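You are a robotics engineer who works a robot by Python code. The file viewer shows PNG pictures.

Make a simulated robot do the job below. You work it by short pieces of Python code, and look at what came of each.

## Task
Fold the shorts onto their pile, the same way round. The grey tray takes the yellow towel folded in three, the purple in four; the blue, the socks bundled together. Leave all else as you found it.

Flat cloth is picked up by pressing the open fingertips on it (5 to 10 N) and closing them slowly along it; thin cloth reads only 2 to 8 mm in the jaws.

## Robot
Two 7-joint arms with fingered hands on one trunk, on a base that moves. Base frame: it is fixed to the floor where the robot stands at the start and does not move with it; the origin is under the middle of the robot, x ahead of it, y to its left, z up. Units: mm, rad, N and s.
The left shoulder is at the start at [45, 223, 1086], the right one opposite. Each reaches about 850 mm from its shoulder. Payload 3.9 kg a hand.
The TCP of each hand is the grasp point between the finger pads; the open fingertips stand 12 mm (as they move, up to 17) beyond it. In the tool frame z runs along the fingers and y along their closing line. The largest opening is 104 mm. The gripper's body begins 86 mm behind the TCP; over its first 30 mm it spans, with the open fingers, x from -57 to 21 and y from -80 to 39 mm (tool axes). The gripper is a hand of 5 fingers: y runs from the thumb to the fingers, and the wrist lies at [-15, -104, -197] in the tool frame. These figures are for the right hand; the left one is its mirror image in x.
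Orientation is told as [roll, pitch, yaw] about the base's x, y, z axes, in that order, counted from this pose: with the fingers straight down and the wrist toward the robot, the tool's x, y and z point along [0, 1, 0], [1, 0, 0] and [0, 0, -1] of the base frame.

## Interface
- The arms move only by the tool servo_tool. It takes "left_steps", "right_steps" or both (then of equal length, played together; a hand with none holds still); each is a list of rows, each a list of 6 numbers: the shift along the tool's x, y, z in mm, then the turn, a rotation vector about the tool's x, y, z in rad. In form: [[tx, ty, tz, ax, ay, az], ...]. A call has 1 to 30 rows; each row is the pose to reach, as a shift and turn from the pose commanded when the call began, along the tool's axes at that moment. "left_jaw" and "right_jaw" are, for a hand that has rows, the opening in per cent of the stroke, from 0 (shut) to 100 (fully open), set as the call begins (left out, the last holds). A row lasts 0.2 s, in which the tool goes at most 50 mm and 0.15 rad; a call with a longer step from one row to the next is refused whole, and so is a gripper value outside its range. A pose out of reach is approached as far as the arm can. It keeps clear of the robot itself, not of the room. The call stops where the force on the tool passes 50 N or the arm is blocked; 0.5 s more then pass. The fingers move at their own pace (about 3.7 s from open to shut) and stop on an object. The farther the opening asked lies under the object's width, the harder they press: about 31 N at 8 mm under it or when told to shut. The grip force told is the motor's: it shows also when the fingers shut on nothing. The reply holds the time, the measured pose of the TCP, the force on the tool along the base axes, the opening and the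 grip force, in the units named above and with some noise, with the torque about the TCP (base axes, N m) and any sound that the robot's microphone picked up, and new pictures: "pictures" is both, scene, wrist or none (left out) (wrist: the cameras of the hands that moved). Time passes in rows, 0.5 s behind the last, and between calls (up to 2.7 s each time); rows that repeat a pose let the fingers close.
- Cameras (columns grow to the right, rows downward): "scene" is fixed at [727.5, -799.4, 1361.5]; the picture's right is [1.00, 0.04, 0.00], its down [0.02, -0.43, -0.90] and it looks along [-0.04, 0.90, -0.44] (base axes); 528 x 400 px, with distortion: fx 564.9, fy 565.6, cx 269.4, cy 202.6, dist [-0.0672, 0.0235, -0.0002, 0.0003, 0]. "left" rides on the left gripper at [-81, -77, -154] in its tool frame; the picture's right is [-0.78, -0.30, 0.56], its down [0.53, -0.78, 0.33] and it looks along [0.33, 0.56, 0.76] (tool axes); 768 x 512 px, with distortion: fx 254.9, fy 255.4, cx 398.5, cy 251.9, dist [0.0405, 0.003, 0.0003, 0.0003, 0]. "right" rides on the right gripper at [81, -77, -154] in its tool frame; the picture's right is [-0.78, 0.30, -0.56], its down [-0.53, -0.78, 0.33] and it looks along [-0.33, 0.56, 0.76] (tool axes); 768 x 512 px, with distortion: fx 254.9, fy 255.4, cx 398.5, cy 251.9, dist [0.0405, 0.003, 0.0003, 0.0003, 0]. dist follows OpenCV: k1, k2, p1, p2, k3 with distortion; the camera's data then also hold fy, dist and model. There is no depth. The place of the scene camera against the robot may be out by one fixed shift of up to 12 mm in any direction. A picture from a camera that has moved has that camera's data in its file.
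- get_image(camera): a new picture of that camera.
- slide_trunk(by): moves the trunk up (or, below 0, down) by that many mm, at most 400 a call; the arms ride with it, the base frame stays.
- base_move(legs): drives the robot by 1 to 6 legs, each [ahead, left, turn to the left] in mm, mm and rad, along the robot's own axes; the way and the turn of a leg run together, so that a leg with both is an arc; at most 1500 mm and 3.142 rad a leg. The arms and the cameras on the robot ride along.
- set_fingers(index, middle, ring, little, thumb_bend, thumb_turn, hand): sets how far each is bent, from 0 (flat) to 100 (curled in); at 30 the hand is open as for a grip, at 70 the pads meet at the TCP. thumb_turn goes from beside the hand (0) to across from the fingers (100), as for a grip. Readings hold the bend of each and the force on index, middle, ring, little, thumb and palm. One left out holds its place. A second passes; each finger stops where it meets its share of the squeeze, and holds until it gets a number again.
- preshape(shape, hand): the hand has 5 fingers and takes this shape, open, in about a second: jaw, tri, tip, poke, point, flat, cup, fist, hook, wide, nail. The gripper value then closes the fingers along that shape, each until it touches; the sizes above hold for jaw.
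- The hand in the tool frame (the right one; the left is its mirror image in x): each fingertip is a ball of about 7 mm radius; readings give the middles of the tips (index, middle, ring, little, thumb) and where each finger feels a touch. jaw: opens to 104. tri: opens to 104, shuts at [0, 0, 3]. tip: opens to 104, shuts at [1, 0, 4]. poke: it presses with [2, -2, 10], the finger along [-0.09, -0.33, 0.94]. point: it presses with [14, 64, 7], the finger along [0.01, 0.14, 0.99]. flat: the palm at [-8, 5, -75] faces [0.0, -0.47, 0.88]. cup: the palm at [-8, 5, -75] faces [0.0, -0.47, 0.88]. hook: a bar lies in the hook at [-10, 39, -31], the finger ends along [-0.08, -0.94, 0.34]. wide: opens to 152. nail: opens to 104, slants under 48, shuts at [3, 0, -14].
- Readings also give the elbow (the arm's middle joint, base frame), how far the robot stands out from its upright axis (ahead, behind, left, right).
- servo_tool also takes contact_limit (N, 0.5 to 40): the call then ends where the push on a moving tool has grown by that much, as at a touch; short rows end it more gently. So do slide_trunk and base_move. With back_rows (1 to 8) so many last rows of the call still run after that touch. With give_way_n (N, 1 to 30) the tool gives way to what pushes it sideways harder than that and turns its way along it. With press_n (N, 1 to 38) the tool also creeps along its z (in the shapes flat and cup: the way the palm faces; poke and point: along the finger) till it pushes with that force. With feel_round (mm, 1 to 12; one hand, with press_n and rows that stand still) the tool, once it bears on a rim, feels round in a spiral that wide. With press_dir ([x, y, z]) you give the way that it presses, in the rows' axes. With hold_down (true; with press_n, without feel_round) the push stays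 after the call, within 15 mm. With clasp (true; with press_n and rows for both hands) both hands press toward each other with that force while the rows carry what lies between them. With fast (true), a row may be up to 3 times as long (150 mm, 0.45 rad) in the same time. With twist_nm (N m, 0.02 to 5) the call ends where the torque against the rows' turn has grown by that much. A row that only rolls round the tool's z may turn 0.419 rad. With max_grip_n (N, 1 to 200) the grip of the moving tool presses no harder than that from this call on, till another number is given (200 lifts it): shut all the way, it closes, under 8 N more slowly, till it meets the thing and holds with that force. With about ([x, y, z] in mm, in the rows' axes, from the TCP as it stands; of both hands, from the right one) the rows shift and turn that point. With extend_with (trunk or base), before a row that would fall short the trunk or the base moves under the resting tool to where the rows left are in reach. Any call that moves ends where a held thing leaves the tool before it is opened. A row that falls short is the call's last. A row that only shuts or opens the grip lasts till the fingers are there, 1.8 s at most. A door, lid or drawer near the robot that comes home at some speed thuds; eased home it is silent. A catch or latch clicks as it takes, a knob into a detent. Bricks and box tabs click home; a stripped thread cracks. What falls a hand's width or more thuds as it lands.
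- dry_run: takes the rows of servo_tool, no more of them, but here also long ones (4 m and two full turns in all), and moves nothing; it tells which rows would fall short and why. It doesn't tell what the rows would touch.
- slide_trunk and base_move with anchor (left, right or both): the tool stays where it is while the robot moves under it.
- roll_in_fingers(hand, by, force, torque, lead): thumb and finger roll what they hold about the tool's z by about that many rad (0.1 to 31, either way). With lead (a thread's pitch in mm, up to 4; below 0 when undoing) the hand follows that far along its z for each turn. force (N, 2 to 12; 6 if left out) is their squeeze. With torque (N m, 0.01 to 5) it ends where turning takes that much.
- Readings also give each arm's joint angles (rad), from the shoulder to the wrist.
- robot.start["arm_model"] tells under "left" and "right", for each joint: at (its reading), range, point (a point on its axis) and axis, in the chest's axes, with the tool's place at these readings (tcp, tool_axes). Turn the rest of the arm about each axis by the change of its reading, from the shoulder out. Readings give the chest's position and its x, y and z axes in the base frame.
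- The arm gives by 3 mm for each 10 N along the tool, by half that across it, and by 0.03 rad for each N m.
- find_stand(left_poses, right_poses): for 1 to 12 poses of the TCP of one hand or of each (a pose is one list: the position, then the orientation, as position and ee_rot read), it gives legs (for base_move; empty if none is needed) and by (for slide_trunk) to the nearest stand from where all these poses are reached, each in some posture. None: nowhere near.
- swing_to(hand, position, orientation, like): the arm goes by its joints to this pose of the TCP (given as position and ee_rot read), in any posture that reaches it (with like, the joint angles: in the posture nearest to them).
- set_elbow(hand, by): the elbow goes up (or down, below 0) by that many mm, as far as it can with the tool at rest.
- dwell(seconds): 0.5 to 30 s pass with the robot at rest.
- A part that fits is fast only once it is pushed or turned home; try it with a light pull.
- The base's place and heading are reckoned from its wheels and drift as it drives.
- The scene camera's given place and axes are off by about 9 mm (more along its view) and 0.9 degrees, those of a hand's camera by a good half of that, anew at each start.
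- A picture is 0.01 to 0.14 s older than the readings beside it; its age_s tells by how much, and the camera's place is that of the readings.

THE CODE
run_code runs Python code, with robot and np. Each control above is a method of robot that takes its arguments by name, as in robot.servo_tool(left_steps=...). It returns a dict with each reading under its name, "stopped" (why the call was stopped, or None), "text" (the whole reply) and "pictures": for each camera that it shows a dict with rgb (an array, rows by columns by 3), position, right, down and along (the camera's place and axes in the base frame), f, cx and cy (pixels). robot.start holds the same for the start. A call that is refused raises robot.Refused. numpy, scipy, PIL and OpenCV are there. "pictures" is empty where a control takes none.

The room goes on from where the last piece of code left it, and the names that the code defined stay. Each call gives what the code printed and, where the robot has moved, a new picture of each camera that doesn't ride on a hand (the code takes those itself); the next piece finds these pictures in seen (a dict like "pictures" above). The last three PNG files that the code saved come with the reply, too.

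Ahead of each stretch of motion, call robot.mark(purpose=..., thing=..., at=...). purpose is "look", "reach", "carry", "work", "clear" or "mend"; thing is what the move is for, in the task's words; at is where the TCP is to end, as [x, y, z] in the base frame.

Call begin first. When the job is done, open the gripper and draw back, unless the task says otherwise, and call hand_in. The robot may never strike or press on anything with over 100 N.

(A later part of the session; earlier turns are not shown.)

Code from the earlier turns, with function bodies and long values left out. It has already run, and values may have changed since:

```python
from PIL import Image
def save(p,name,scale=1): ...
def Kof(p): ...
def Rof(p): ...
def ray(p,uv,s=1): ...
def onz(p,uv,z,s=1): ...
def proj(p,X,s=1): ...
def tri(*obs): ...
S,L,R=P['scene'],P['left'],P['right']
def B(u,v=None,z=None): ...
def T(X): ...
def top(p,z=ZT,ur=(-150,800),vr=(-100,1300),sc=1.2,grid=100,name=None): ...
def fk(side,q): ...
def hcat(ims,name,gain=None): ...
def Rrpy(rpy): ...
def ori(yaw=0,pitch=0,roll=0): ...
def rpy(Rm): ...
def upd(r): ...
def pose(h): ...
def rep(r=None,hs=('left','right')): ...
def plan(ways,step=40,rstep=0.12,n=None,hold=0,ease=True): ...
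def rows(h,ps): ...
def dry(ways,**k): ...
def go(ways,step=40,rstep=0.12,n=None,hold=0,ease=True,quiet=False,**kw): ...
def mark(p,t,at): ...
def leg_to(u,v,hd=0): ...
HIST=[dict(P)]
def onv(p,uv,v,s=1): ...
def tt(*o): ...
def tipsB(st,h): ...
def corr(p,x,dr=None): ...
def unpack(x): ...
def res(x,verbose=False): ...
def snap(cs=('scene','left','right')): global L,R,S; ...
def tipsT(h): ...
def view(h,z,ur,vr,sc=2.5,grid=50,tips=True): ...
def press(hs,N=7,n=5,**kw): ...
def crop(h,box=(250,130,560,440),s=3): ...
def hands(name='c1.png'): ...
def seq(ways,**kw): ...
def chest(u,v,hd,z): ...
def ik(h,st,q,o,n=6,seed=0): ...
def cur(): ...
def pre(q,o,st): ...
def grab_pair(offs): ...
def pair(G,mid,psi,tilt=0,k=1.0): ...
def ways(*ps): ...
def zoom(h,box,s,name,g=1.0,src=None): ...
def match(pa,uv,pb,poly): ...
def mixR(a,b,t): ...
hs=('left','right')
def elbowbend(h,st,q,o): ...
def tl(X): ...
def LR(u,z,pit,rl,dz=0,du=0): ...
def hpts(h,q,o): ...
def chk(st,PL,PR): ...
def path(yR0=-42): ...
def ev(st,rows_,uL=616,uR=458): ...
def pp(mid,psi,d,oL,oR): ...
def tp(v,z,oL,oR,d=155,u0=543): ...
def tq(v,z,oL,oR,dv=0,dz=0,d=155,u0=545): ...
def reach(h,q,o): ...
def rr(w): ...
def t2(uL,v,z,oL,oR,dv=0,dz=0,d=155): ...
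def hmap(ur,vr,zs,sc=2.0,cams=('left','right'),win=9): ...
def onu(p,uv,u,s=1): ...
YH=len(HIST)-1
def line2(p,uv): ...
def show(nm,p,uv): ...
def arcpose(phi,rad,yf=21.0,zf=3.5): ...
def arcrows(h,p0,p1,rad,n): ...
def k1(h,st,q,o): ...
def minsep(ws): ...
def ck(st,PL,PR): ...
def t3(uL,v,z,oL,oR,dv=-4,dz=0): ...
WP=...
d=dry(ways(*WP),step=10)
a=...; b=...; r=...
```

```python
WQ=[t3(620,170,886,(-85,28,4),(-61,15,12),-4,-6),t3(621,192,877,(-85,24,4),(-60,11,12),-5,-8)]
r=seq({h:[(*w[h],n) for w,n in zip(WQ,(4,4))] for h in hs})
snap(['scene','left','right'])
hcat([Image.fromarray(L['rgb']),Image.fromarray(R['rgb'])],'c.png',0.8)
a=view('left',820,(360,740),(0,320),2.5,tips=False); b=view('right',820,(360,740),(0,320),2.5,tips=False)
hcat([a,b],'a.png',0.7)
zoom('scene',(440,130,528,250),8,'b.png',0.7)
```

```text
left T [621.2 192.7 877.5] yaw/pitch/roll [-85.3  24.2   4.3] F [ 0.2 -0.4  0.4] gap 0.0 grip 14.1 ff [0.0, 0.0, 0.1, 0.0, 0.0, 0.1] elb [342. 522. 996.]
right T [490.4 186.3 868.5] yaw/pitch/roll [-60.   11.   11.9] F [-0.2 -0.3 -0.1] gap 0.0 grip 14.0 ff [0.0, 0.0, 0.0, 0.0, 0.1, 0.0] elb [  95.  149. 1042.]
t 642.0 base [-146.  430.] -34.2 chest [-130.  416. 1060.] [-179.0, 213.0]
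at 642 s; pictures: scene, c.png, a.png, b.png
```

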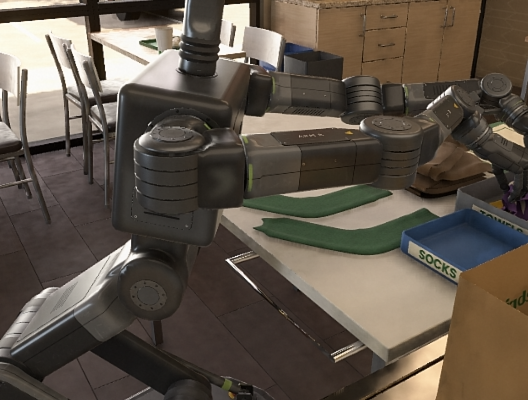

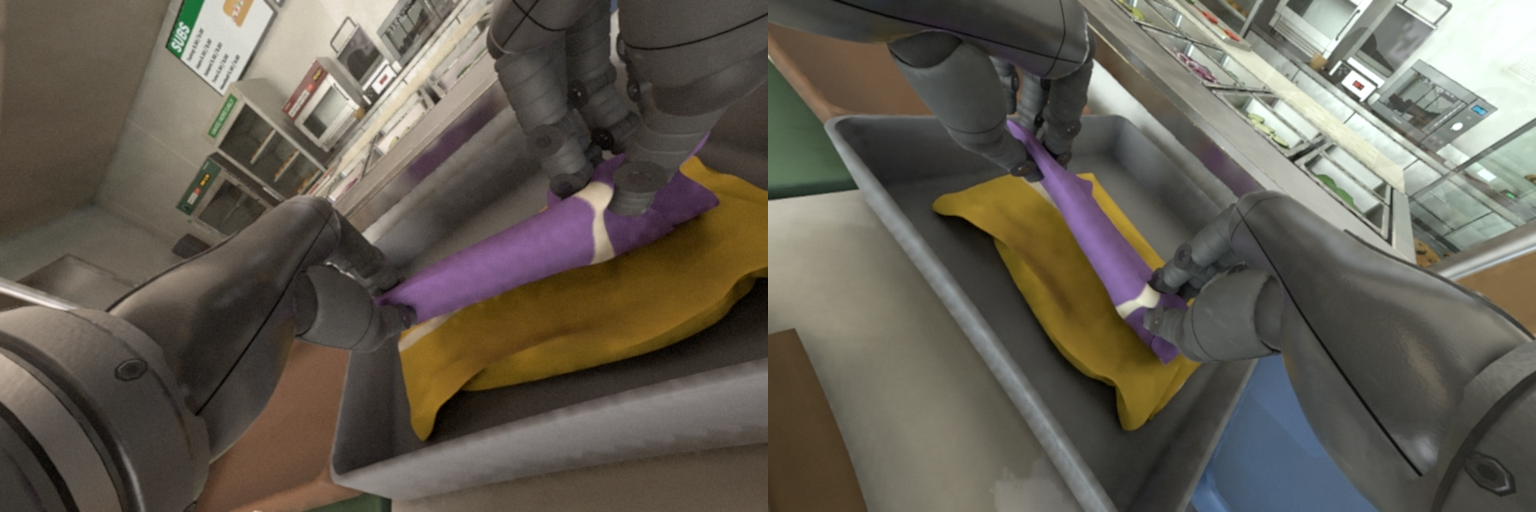

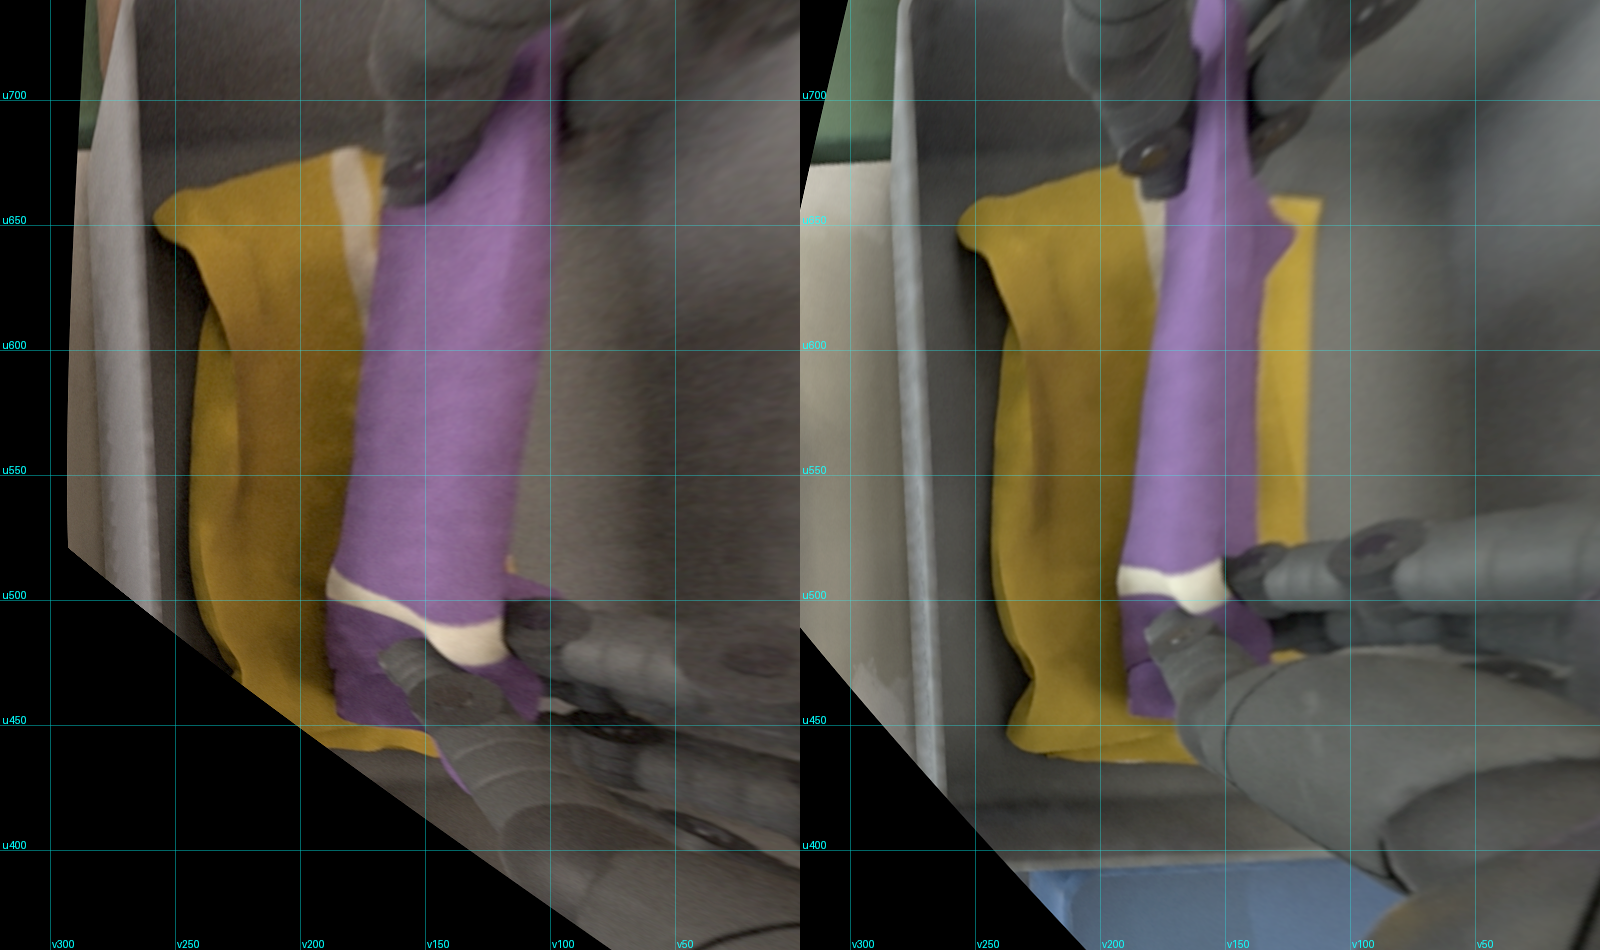

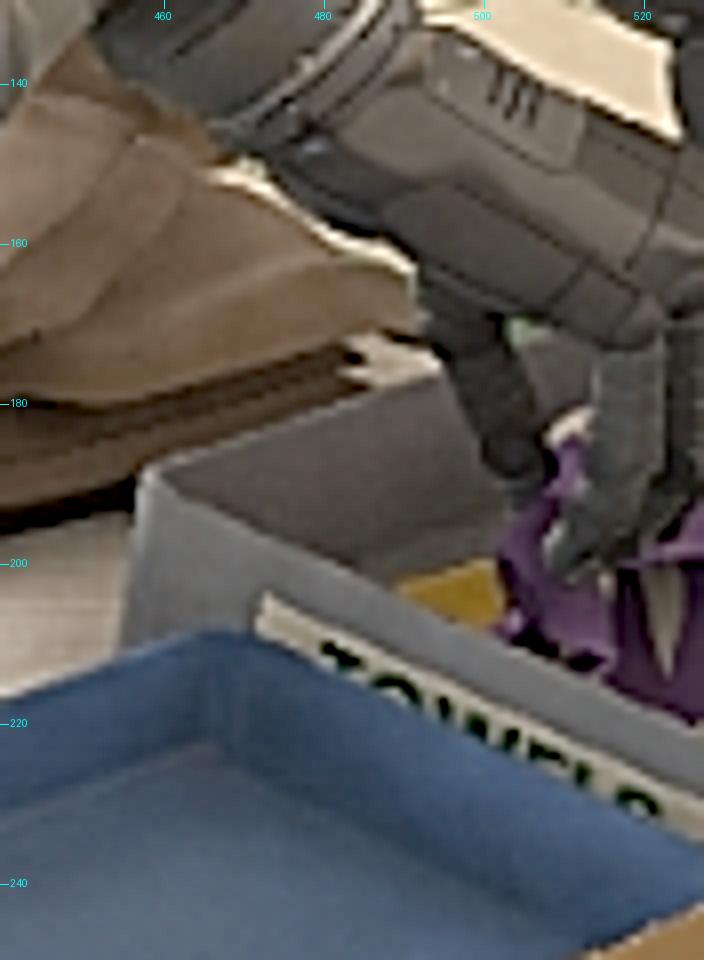

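```python
WQ=[t3(620,201,862,(-85,18,5),(-59,6,13),-4,-2),t3(620,204,848,(-85,15,5),(-59,3,13),-4,3)]
WU=[t3(618,203,885,(-85,16,5),(-59,4,13),-4,2),t3(612,196,925,(-83,18,4),(-56,6,12),-8,2)]
print([rr(w)[:3] for w in WQ+WU])
d=dry(ways(*WQ,*WU),step=6)
if 'every row' in d['text']:
    r=seq({h:[(*w[h],n) for w,n in zip(WQ,(3,3))] for h in hs})
    snap(['scene','left','right'])
    hcat([Image.fromarray(L['rgb']),Image.fromarray(R['rgb'])],'c.png',0.8)
    a=view('left',820,(360,740),(0,320),2.5,tips=False); b=view('right',820,(360,740),(0,320),2.5,tips=False)
    hcat([a,b],'a.png',0.7)
    zoom('scene',(440,130,528,250),8,'b.png',0.7)
```

```text
[(617, 604, 56), (620, 608, 57), (616, 605, 57), (609, 595, 59)]
21 rows: every row is in reach
left T [619.8 203.8 847.9] yaw/pitch/roll [-84.6  15.2   4.8] F [ 0.2 -0.1  0.5] gap 0.0 grip 14.7 ff [0.1, 0.0, 0.0, 0.1, 0.0, 0.1] elb [ 343.  515. 1004.]
right T [490.7 200.9 851. ] yaw/pitch/roll [-59.    3.4  12.8] F [-0.3 -0.1 -0.2] gap 0.0 grip 14.8 ff [0.0, 0.0, 0.1, 0.1, 0.0, 0.0] elb [  96.  156. 1035.]
t 643.6 base [-146.  430.] -34.2 chest [-129.  416. 1060.] [-179.0, 213.0]
at 644 s; pictures: scene, c.png, a.png, b.png
```

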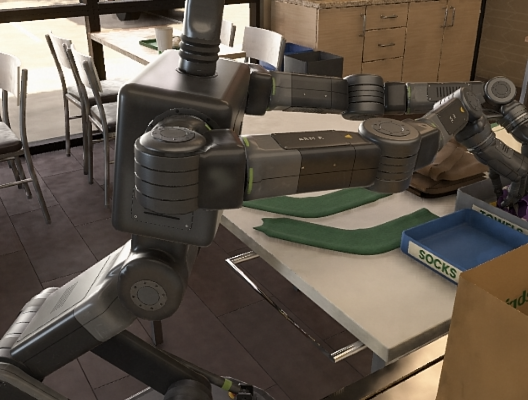

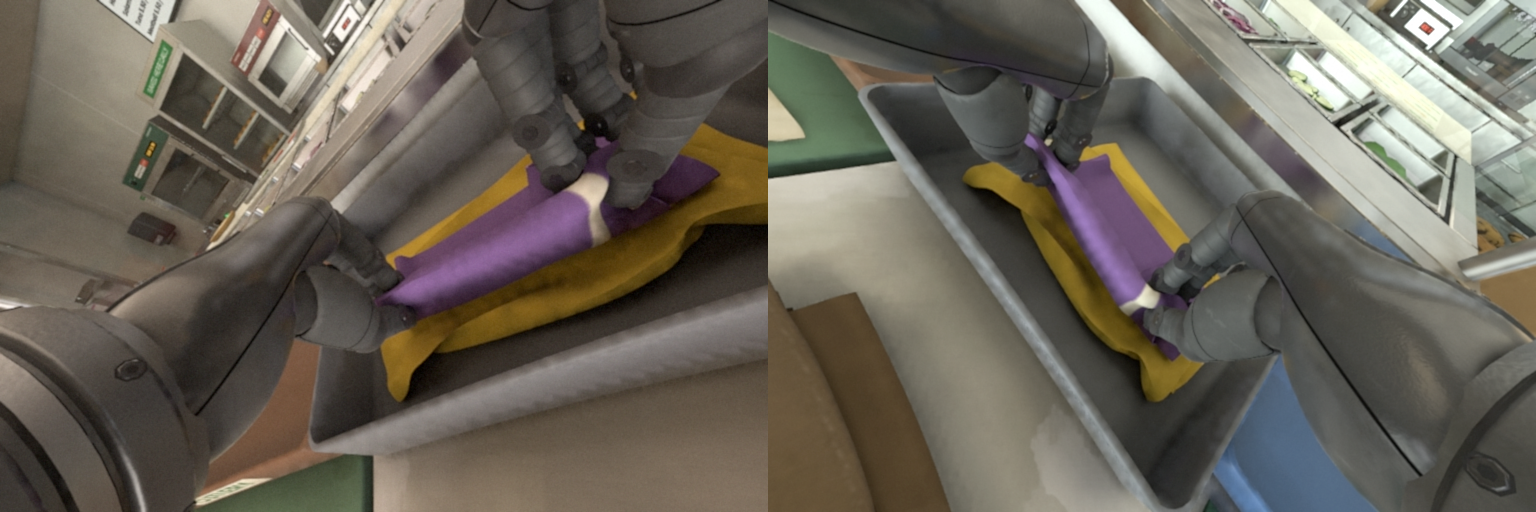

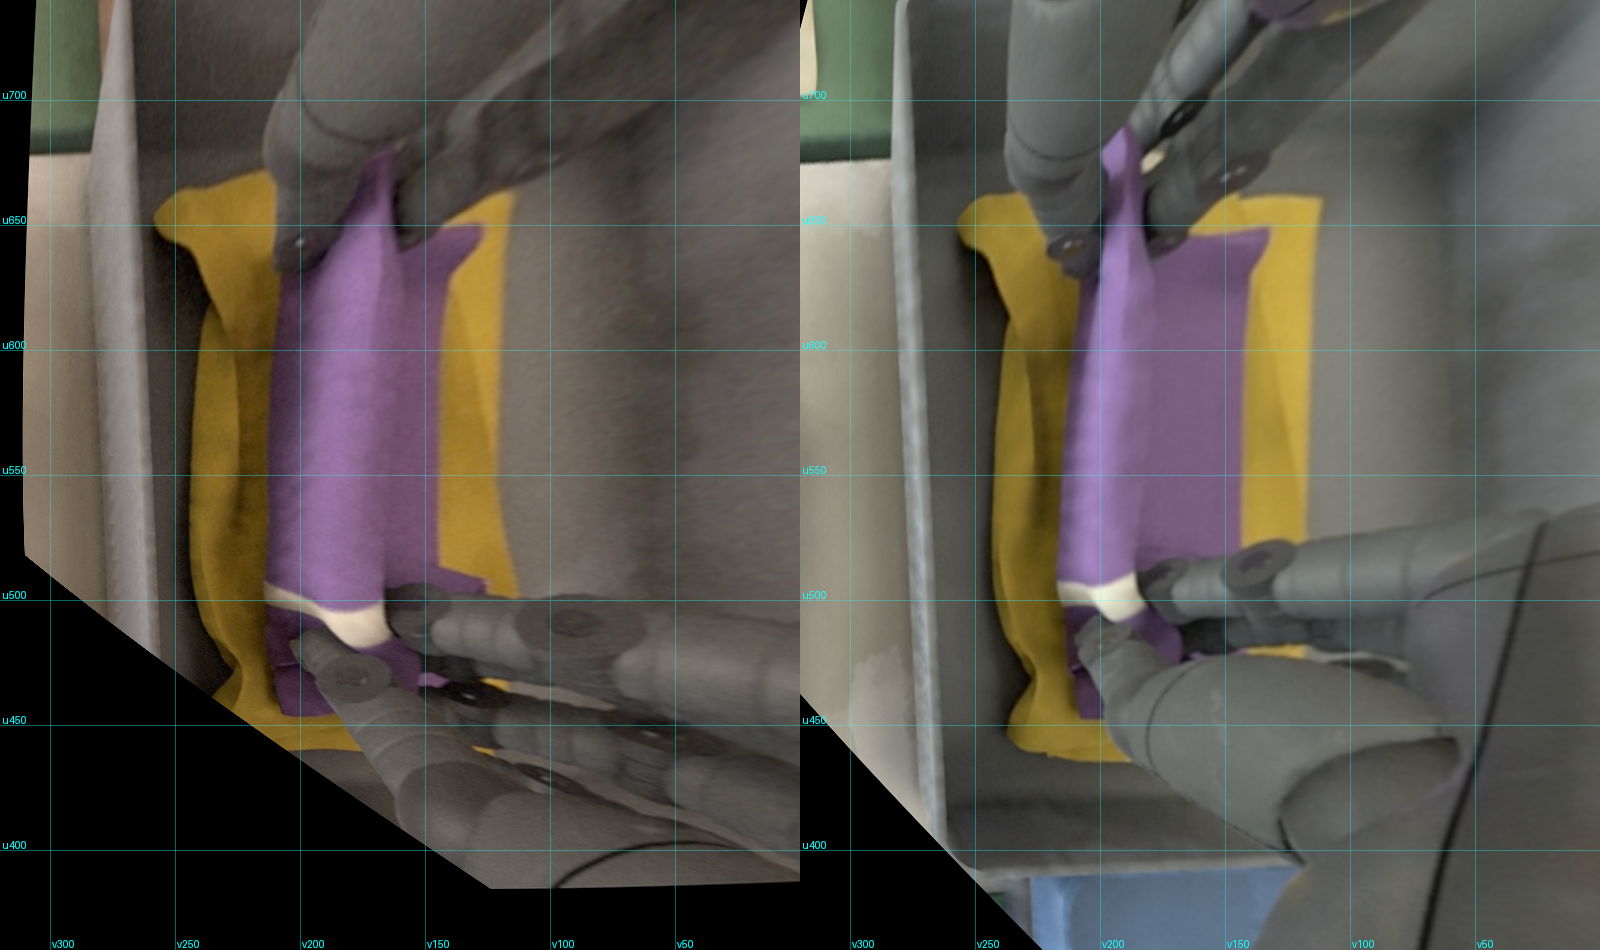

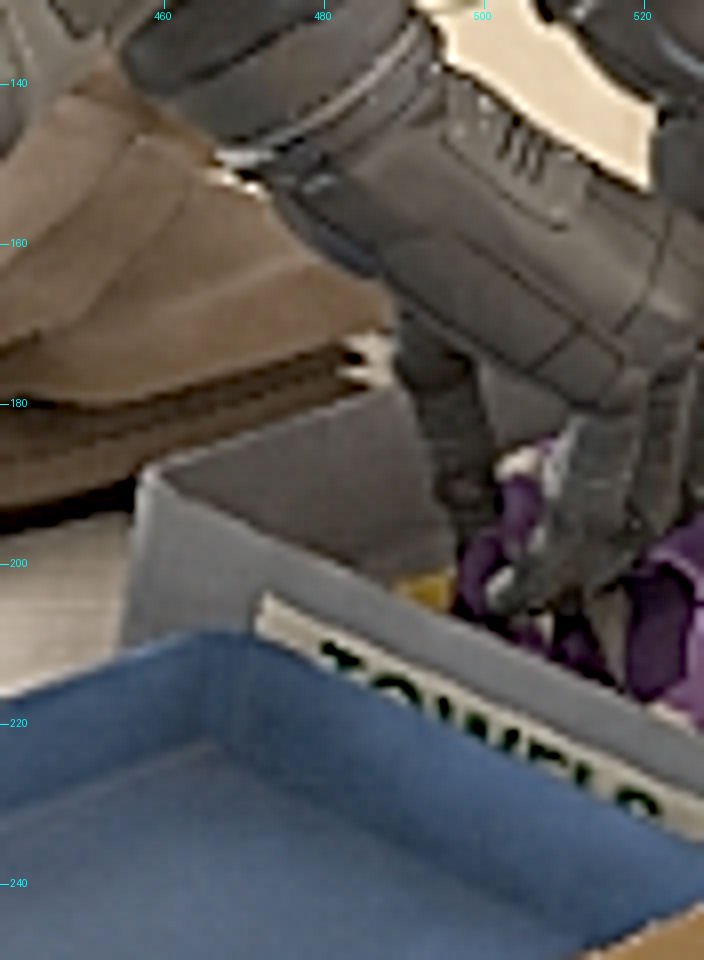

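```python
mark('clear','purple towel',(548,192,925))
wa=t3(620,202,851,(-85,15,5),(-59,3,13),-3,3)
r=seq({h:[(*wa[h],2),(*wa[h],3)] for h in hs},left_jaw=32,right_jaw=32)
r=seq({h:[(*WU[0][h],5)] for h in hs})
snap(['scene','left','right'])
hcat([Image.fromarray(L['rgb']),Image.fromarray(R['rgb'])],'c.png',0.8)
a=view('left',830,(360,740),(0,320),2.5,tips=False); b=view('right',830,(360,740),(0,320),2.5,tips=False)
hcat([a,b],'a.png',0.7)
zoom('scene',(440,130,528,250),8,'b.png',0.7)
```

```text
left T [620.6 202.4 850.8] yaw/pitch/roll [-85.1  14.8   5. ] F [ 0.3 -0.4  0.2] gap 33.5 grip 0.0 ff [0.0, 0.0, 0.1, 0.0, 0.1, 0.0] elb [ 343.  510. 1008.]
right T [490.5 198.  854.9] yaw/pitch/roll [-59.    3.1  13.2] F [-0.4  0.  -0.1] gap 34.2 grip 0.0 ff [0.0, 0.1, 0.0, 0.1, 0.1, 0.1] elb [  96.  151. 1036.]
t 644.7 base [-146.  430.] -34.2 chest [-130.  416. 1060.] [-179.0, 213.0]
left T [617.8 203.2 884.7] yaw/pitch/roll [-85.3  15.8   5.4] F [ 0.5 -0.5  0.2] gap 33.5 grip 0.1 ff [0.0, 0.0, 0.0, 0.0, 0.1, 0.0] elb [ 346.  523. 1017.]
right T [488.9 200.2 886.6] yaw/pitch/roll [-59.    3.7  12.9] F [-0.3 -0.1 -0.1] gap 34.2 grip 0.0 ff [0.0, 0.0, 0.0, 0.1, 0.1, 0.0] elb [  96.  151. 1052.]
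t 646.2 base [-146.  430.] -34.2 chest [-130.  416. 1060.] [-179.0, 213.0]
at 646 s; pictures: scene, c.png, a.png, b.png
```

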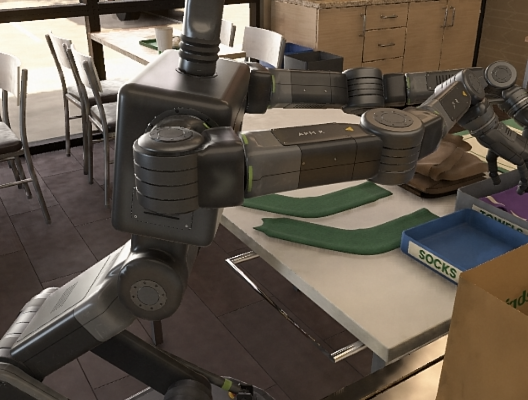

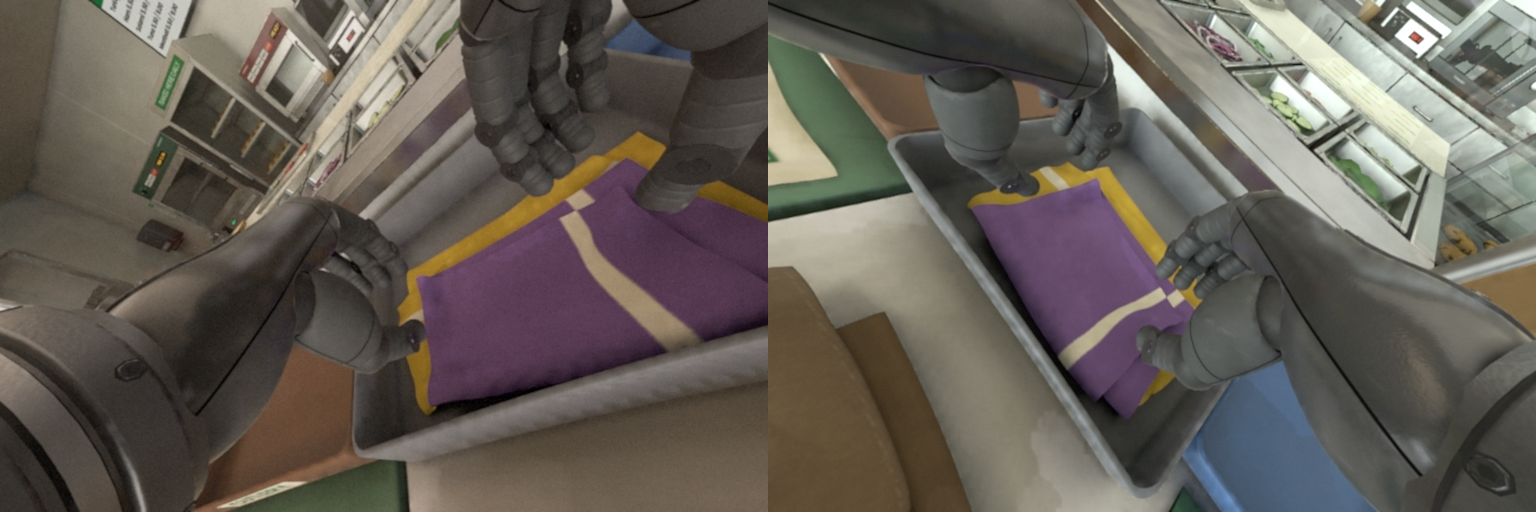

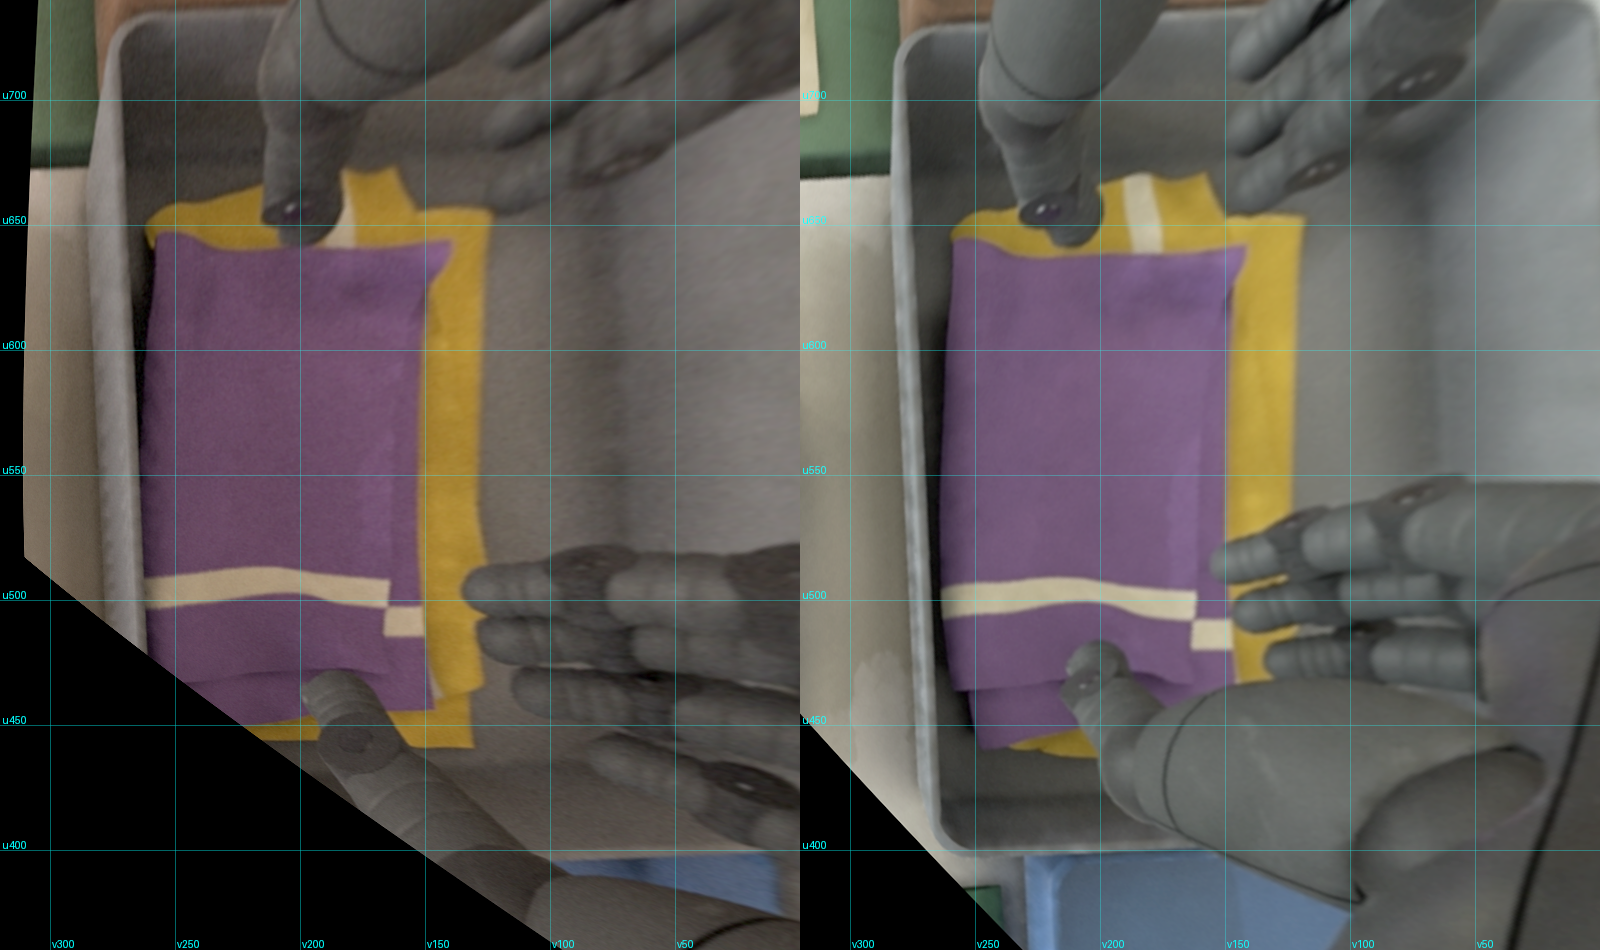

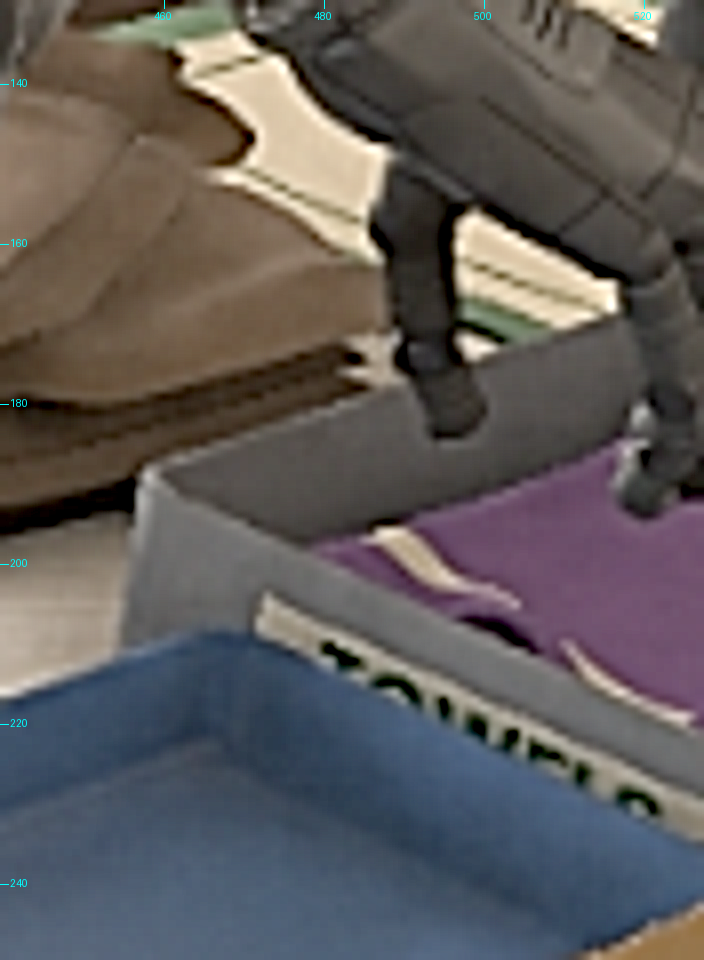

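```python
stS=(-378,430,0,1061)
for nm,h,q,o in [('toe2','left',(80,385,815),ori(-48,0,0)),('cuff2','right',(318,266,815),ori(5,0,0)),('toe1','left',(55,580,815),ori(-48,0,0)),('cuff1','right',(335,430,815),ori(0,0,0)),('tray','right',(305,112,850),ori(0,0,0)),('tray45','right',(305,112,850),ori(60,0,0)),('leg90','right',(250,430,815),ori(90,0,0)),('leg-90','left',(250,430,815),ori(-90,0,0)),('trayL','left',(305,112,850),ori(-90,0,0))]:
    print(nm,k1(h,stS,q,o))
w1={'left':((600,215,935),ori(-80,16,3)),'right':((470,160,935),ori(-52,6,8))}
w2={'left':((440,300,960),ori(-80,10,0)),'right':((420,70,950),ori(-36,6,2))}
w3={'left':pre((70,420,945),ori(-48,4,0),stS),'right':((400,55,945),ori(-30,4,0))}
print(w3['left'][0],minsep([w1,w2,w3]))
d=dry(ways(w1,w2,w3),step=30)
top(HIST[YH+1]['scene'],z=803,ur=(-30,430),vr=(0,680),sc=2,grid=50,name='a.png')
```

```text
toe2 (393, 0.0, 0.58, 4)
cuff2 (543, 0.0, 0.76, 6)
toe1 (324, 0.0, 0.32, 4)
cuff1 (595, 0.0, 0.43, 2)
tray (537, 0.0, 0.74, 6)
tray45 (621, 0.0, 0.45, 4)
leg90 (603, 0.0, 0.53, 2)
leg-90 (603, 0.0, 0.51, 2)
trayL (779, 105.1, 0.0, 2)
(np.float64(218.6928932834966), np.float64(169.8422948463313), np.float64(945.0)) (57, 613, 603)
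19 rows: every row is in reach
at 646 s; pictures: scene, a.png
```

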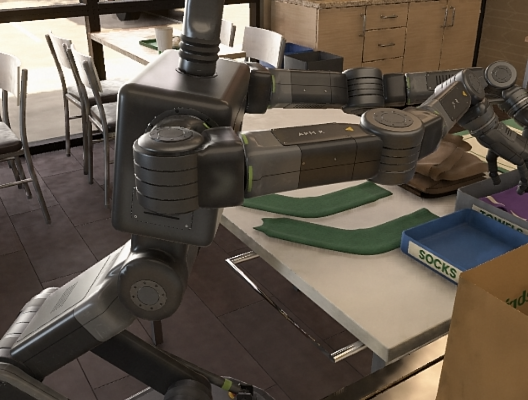

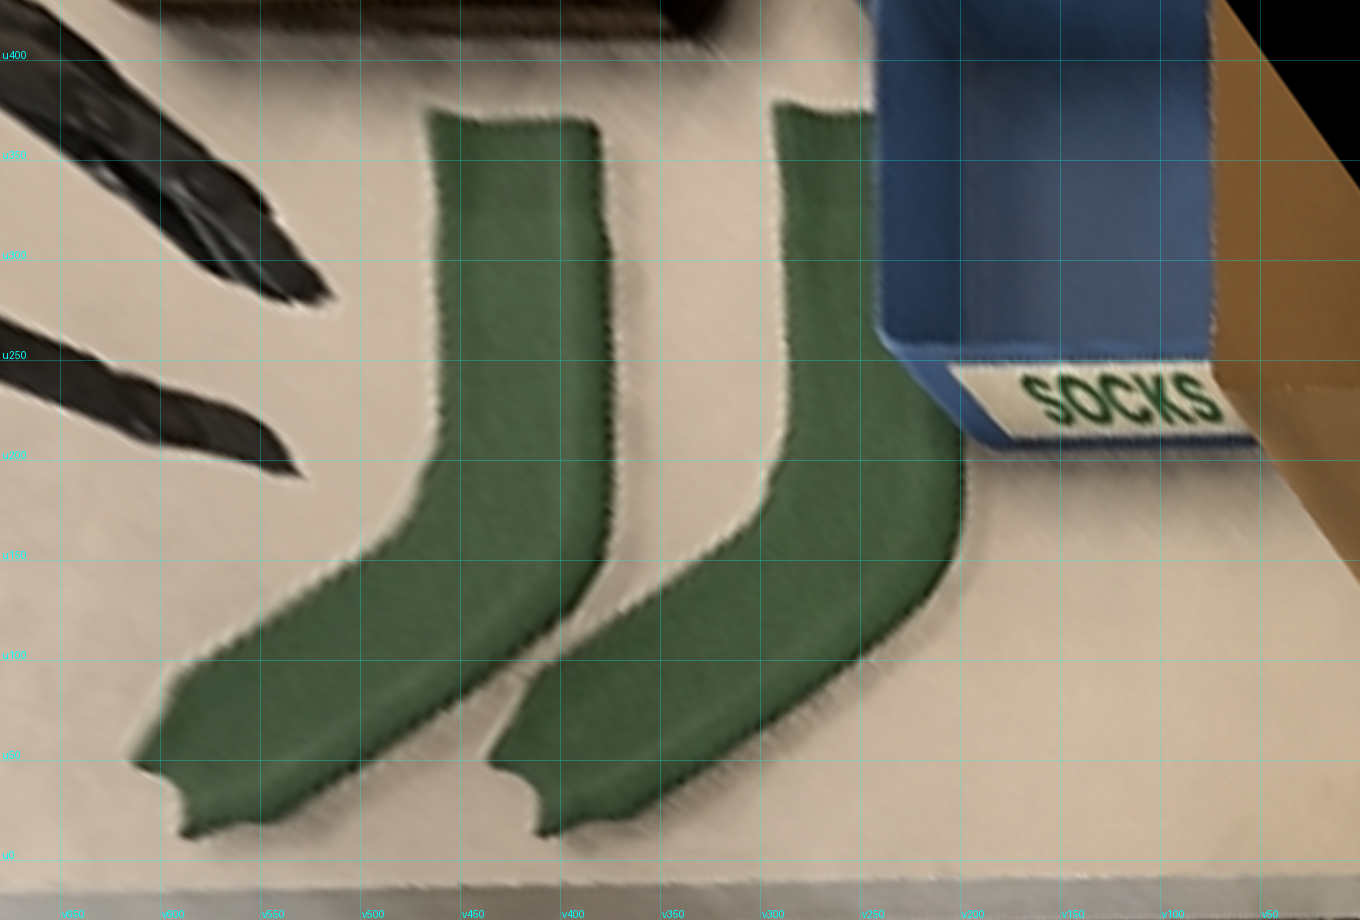

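```python
mark('clear','purple towel',(350,170,950))
r=go(ways(w1),step=20,left_jaw=40,right_jaw=40)
snap(['scene','left','right']);PH=len(HIST)-1
a=view('left',825,(360,740),(0,320),2.5,tips=False); b=view('right',825,(360,740),(0,320),2.5,tips=False)
hcat([a,b],'a.png',0.7)
w2={'left':((450,290,955),ori(-80,10,0)),'right':((425,85,950),ori(-38,6,3))}
w3={'left':((285,270,945),ori(-82,4,0)),'right':((400,55,945),ori(-30,4,0))}
d=dry(ways(w2,w3),step=30);print(minsep([w2,w3]))
if 'every row' in d['text']:
    r=go(ways(w2,w3),step=32)
    mark('reach','socks',(200,330,880))
    r=upd(robot.base_move(legs=[leg_to(-378,425,0)]));rep(r)
    snap(['scene','left','right'])
    hcat([Image.fromarray(L['rgb']),Image.fromarray(R['rgb'])],'c.png',0.8)
    a=view('left',806,(-30,430),(150,660),1.9,tips=False); b=view('right',806,(-30,430),(150,660),1.9,tips=False)
    hcat([a,b],'b.png',0.7)
```

```text
left T [599.5 215.2 935.3] yaw/pitch/roll [-79.8  16.3   3. ] F [ 0.4 -0.1  0.2] gap 41.4 grip 0.0 ff [0.1, 0.0, 0.0, 0.0, 0.1, 0.1] elb [ 351.  564. 1027.]
right T [469.  158.9 934.9] yaw/pitch/roll [-52.1   5.8   8.2] F [-0.3 -0.1 -0.2] gap 41.0 grip 0.0 ff [0.1, 0.0, 0.0, 0.0, 0.0, 0.0] elb [  83.  103. 1079.]
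t 647.9 base [-146.  430.] -34.2 chest [-130.  416. 1061.] [-179.0, 213.0]
14 rows: every row is in reach
(70, 582, 584)
left T [285.9 269.4 946.3] yaw/pitch/roll [-82.2   3.9  -0.2] F [ 0.1 -0.1  0.3] gap 41.4 grip 0.0 ff [0.1, 0.1, 0.0, 0.0, 0.1, 0.0] elb [ 339.  671. 1043.]
right T [399.7  55.1 945. ] yaw/pitch/roll [-29.9   4.4  -0.2] F [-0.4 -0.1  0. ] gap 41.0 grip 0.1 ff [0.0, 0.0, 0.0, 0.0, 0.1, 0.0] elb [  11.  -14. 1089.]
t 651.7 base [-146.  430.] -34.2 chest [-131.  416. 1061.] [-179.0, 213.0]
left T [ 65.8 534.4 947.3] yaw/pitch/roll [-47.6   4.1  -0.1] F [-0.5 -0.   0.4] gap 41.4 grip 0.1 ff [0.0, 0.0, 0.1, 0.0, 0.0, 0.0] elb [-116.  896. 1043.]
right T [281.3 423.  946.4] yaw/pitch/roll [ 4.6  4.5 -0.2] F [-0.6 -0.4  0.1] gap 41.0 grip 0.1 ff [0.1, 0.1, 0.0, 0.1, 0.1, 0.0] elb [   3.  146. 1088.]
t 653.6 base [-376.  414.] 0.1 chest [-362.  418. 1061.] [-179.0, 213.0]
at 654 s; pictures: scene, a.png, c.png, b.png
```

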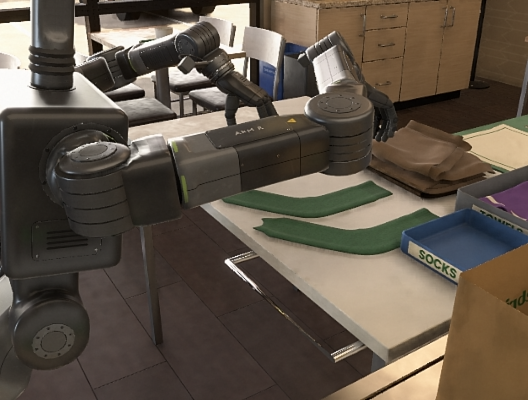

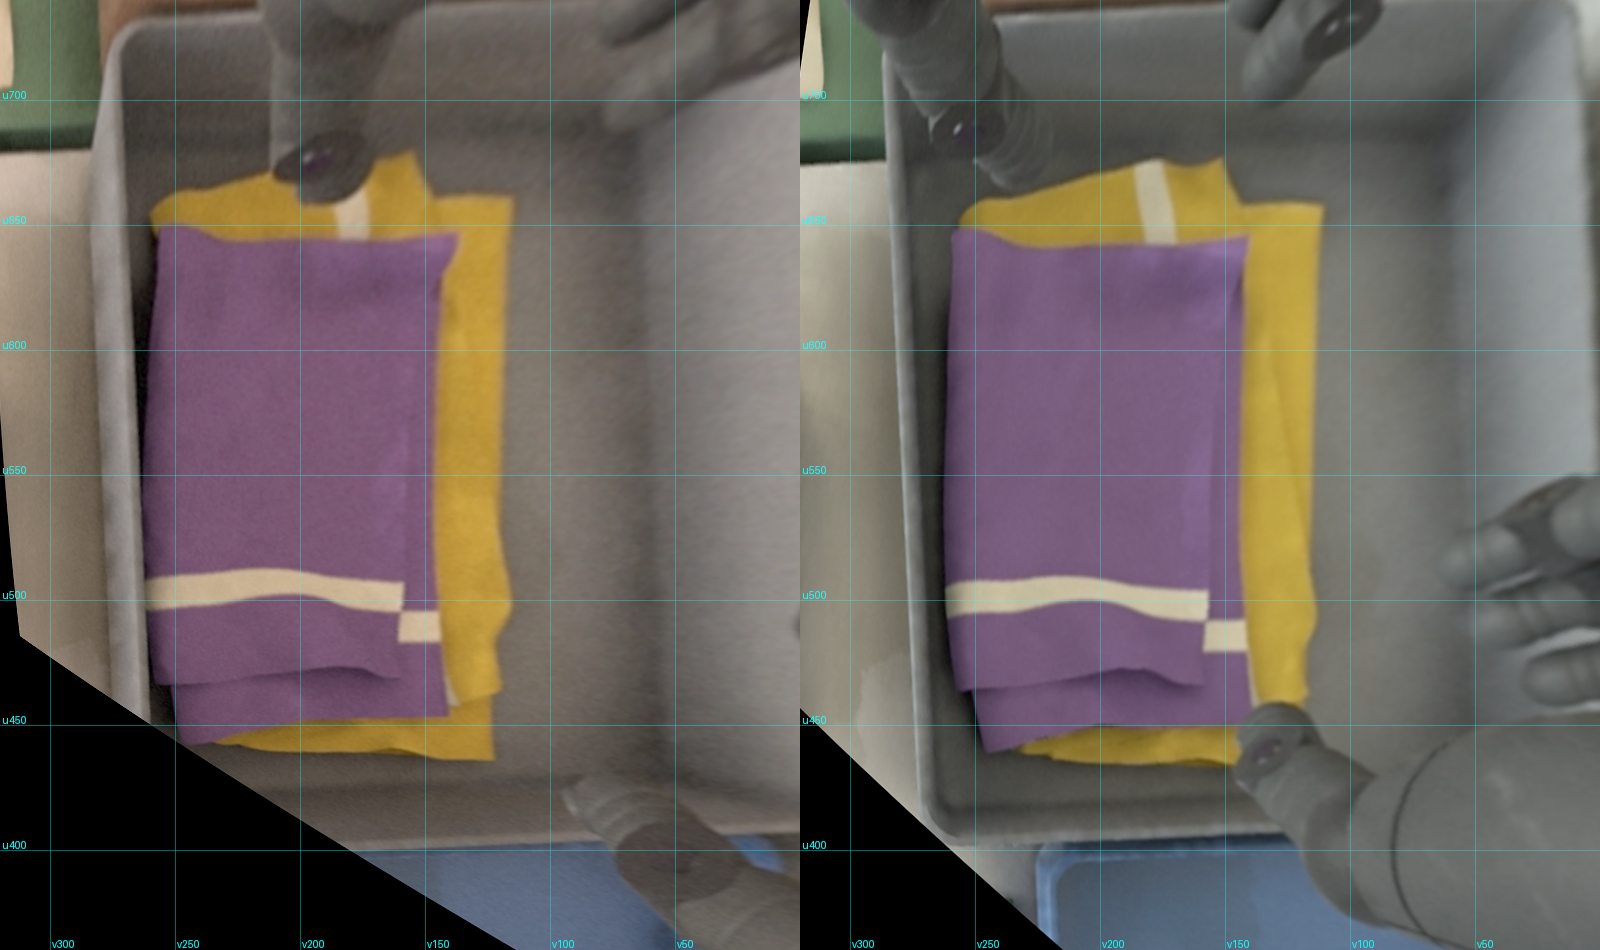

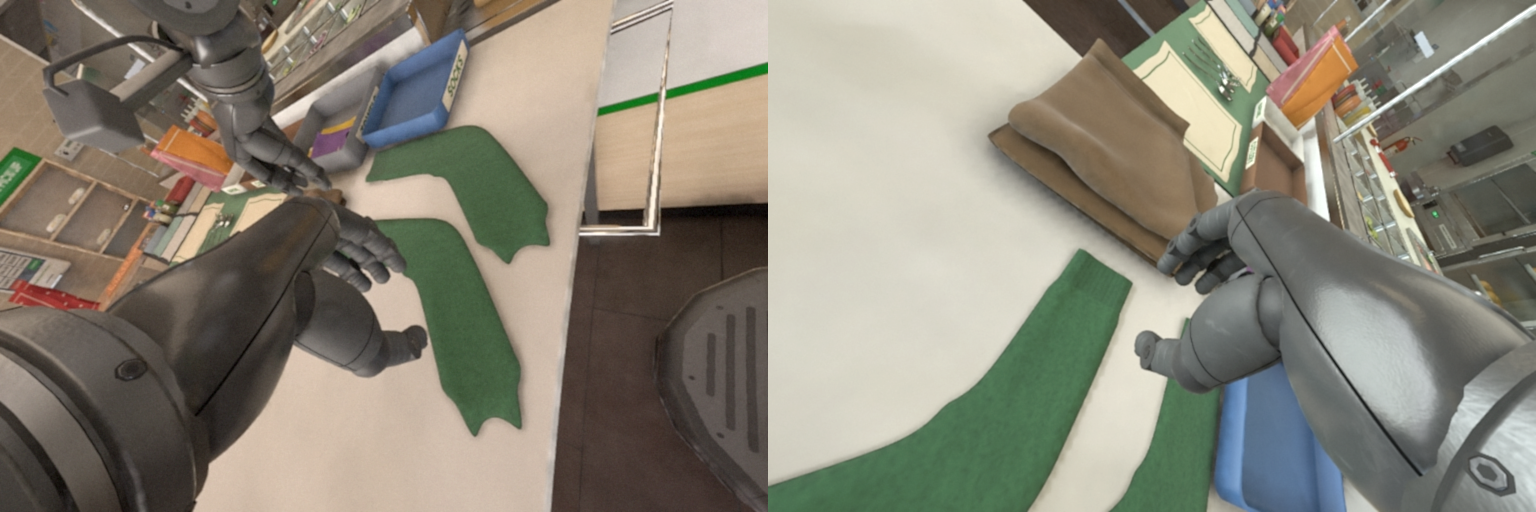

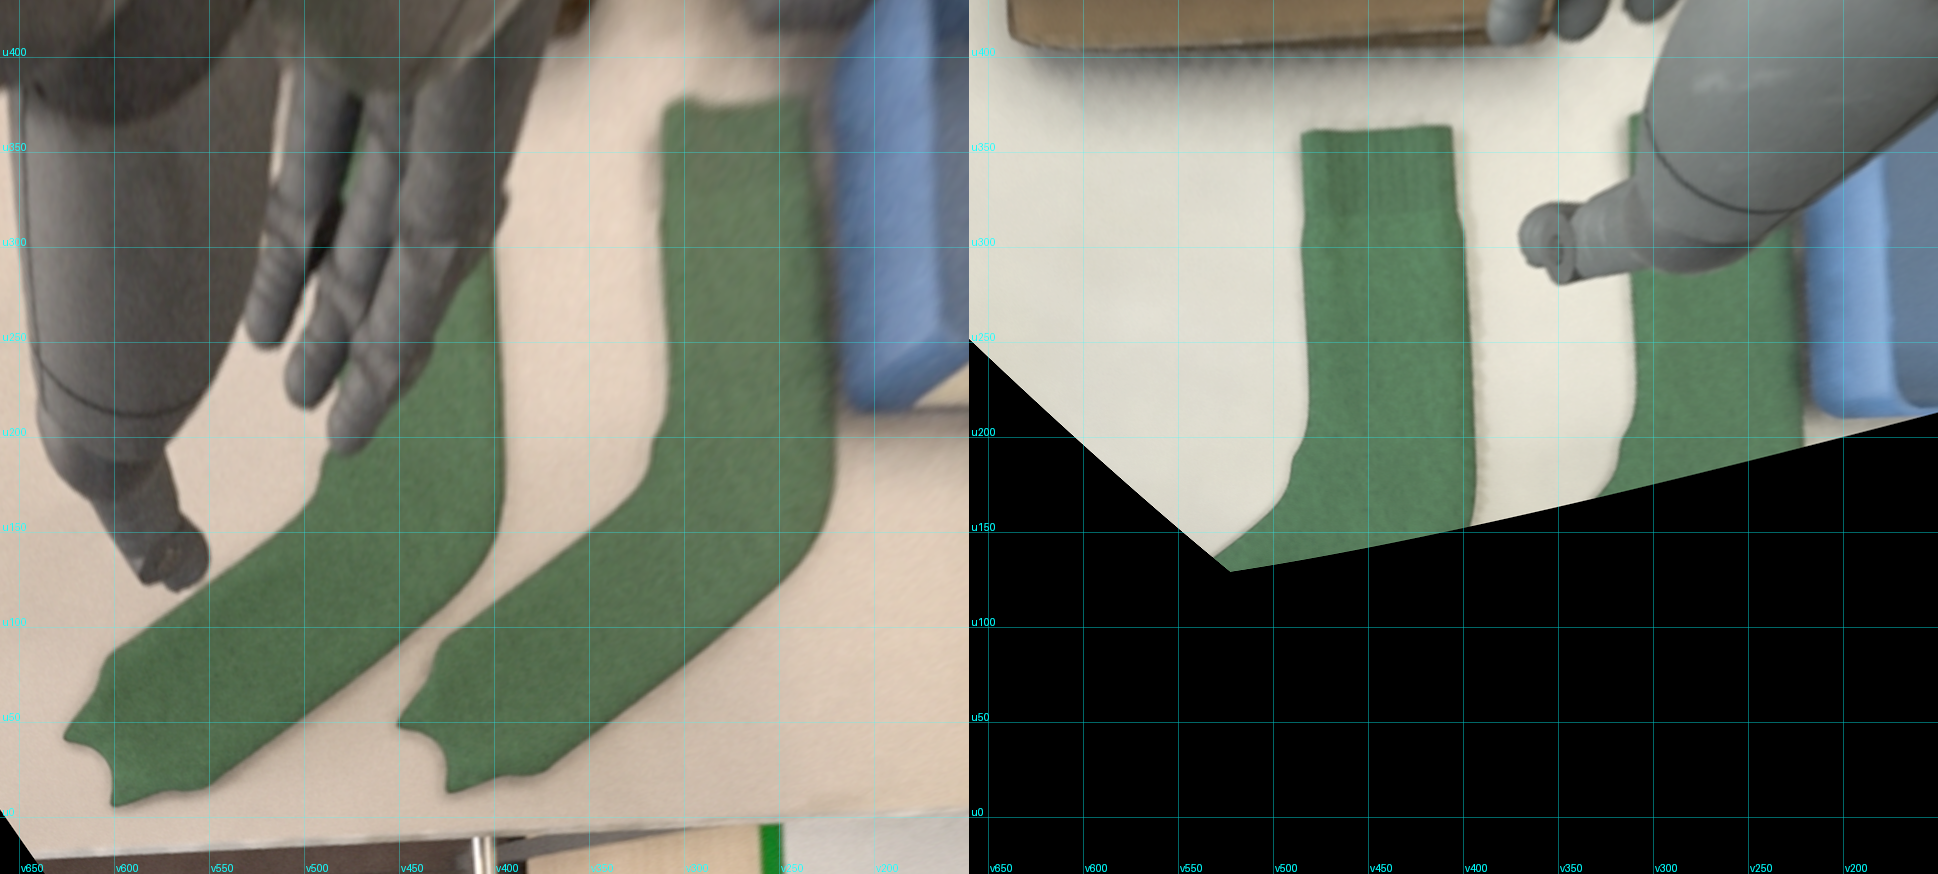

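```python
mark('reach','socks',(190,328,830))
wa={'left':((68,420,885),ori(-53,1,0)),'right':((308,310,890),ori(7,1,0))}
wb={'left':((70,377,836),ori(-54,0.5,0)),'right':((315,278,836),ori(7,0.5,0))}
print(minsep([wa,wb]));d=dry(ways(wa,wb),step=25)
if 'every row' in d['text']:
    r=go(ways(wa,wb),step=24)
    snap(['scene','left','right'])
    a=view('left',808,(-30,430),(150,560),2.2); b=view('right',808,(-30,430),(150,560),2.2)
    hcat([a,b],'b.png',0.7)
    zoom('scene',(200,140,480,290),6,'a.png',0.7)
```

```text
(95, 385, 538)
10 rows: every row is in reach
left T [ 71.6 377.8 834.5] yaw/pitch/roll [-53.9   0.2  -0.2] F [-0.3  0.1  0.4] gap 41.4 grip 0.0 ff [0.1, 0.1, 0.0, 0.0, 0.0, 0.1] elb [-27. 769. 991.]
right T [317.1 278.7 834. ] yaw/pitch/roll [7.  0.6 0. ] F [-0.4 -0.4  0.1] gap 41.0 grip 0.1 ff [0.0, 0.0, 0.1, 0.0, 0.0, 0.0] elb [ -23.   58. 1026.]
t 656.9 base [-375.  414.] 0.1 chest [-357.  417. 1061.] [-179.0, 213.0]
at 657 s; pictures: scene, b.png, a.png
```

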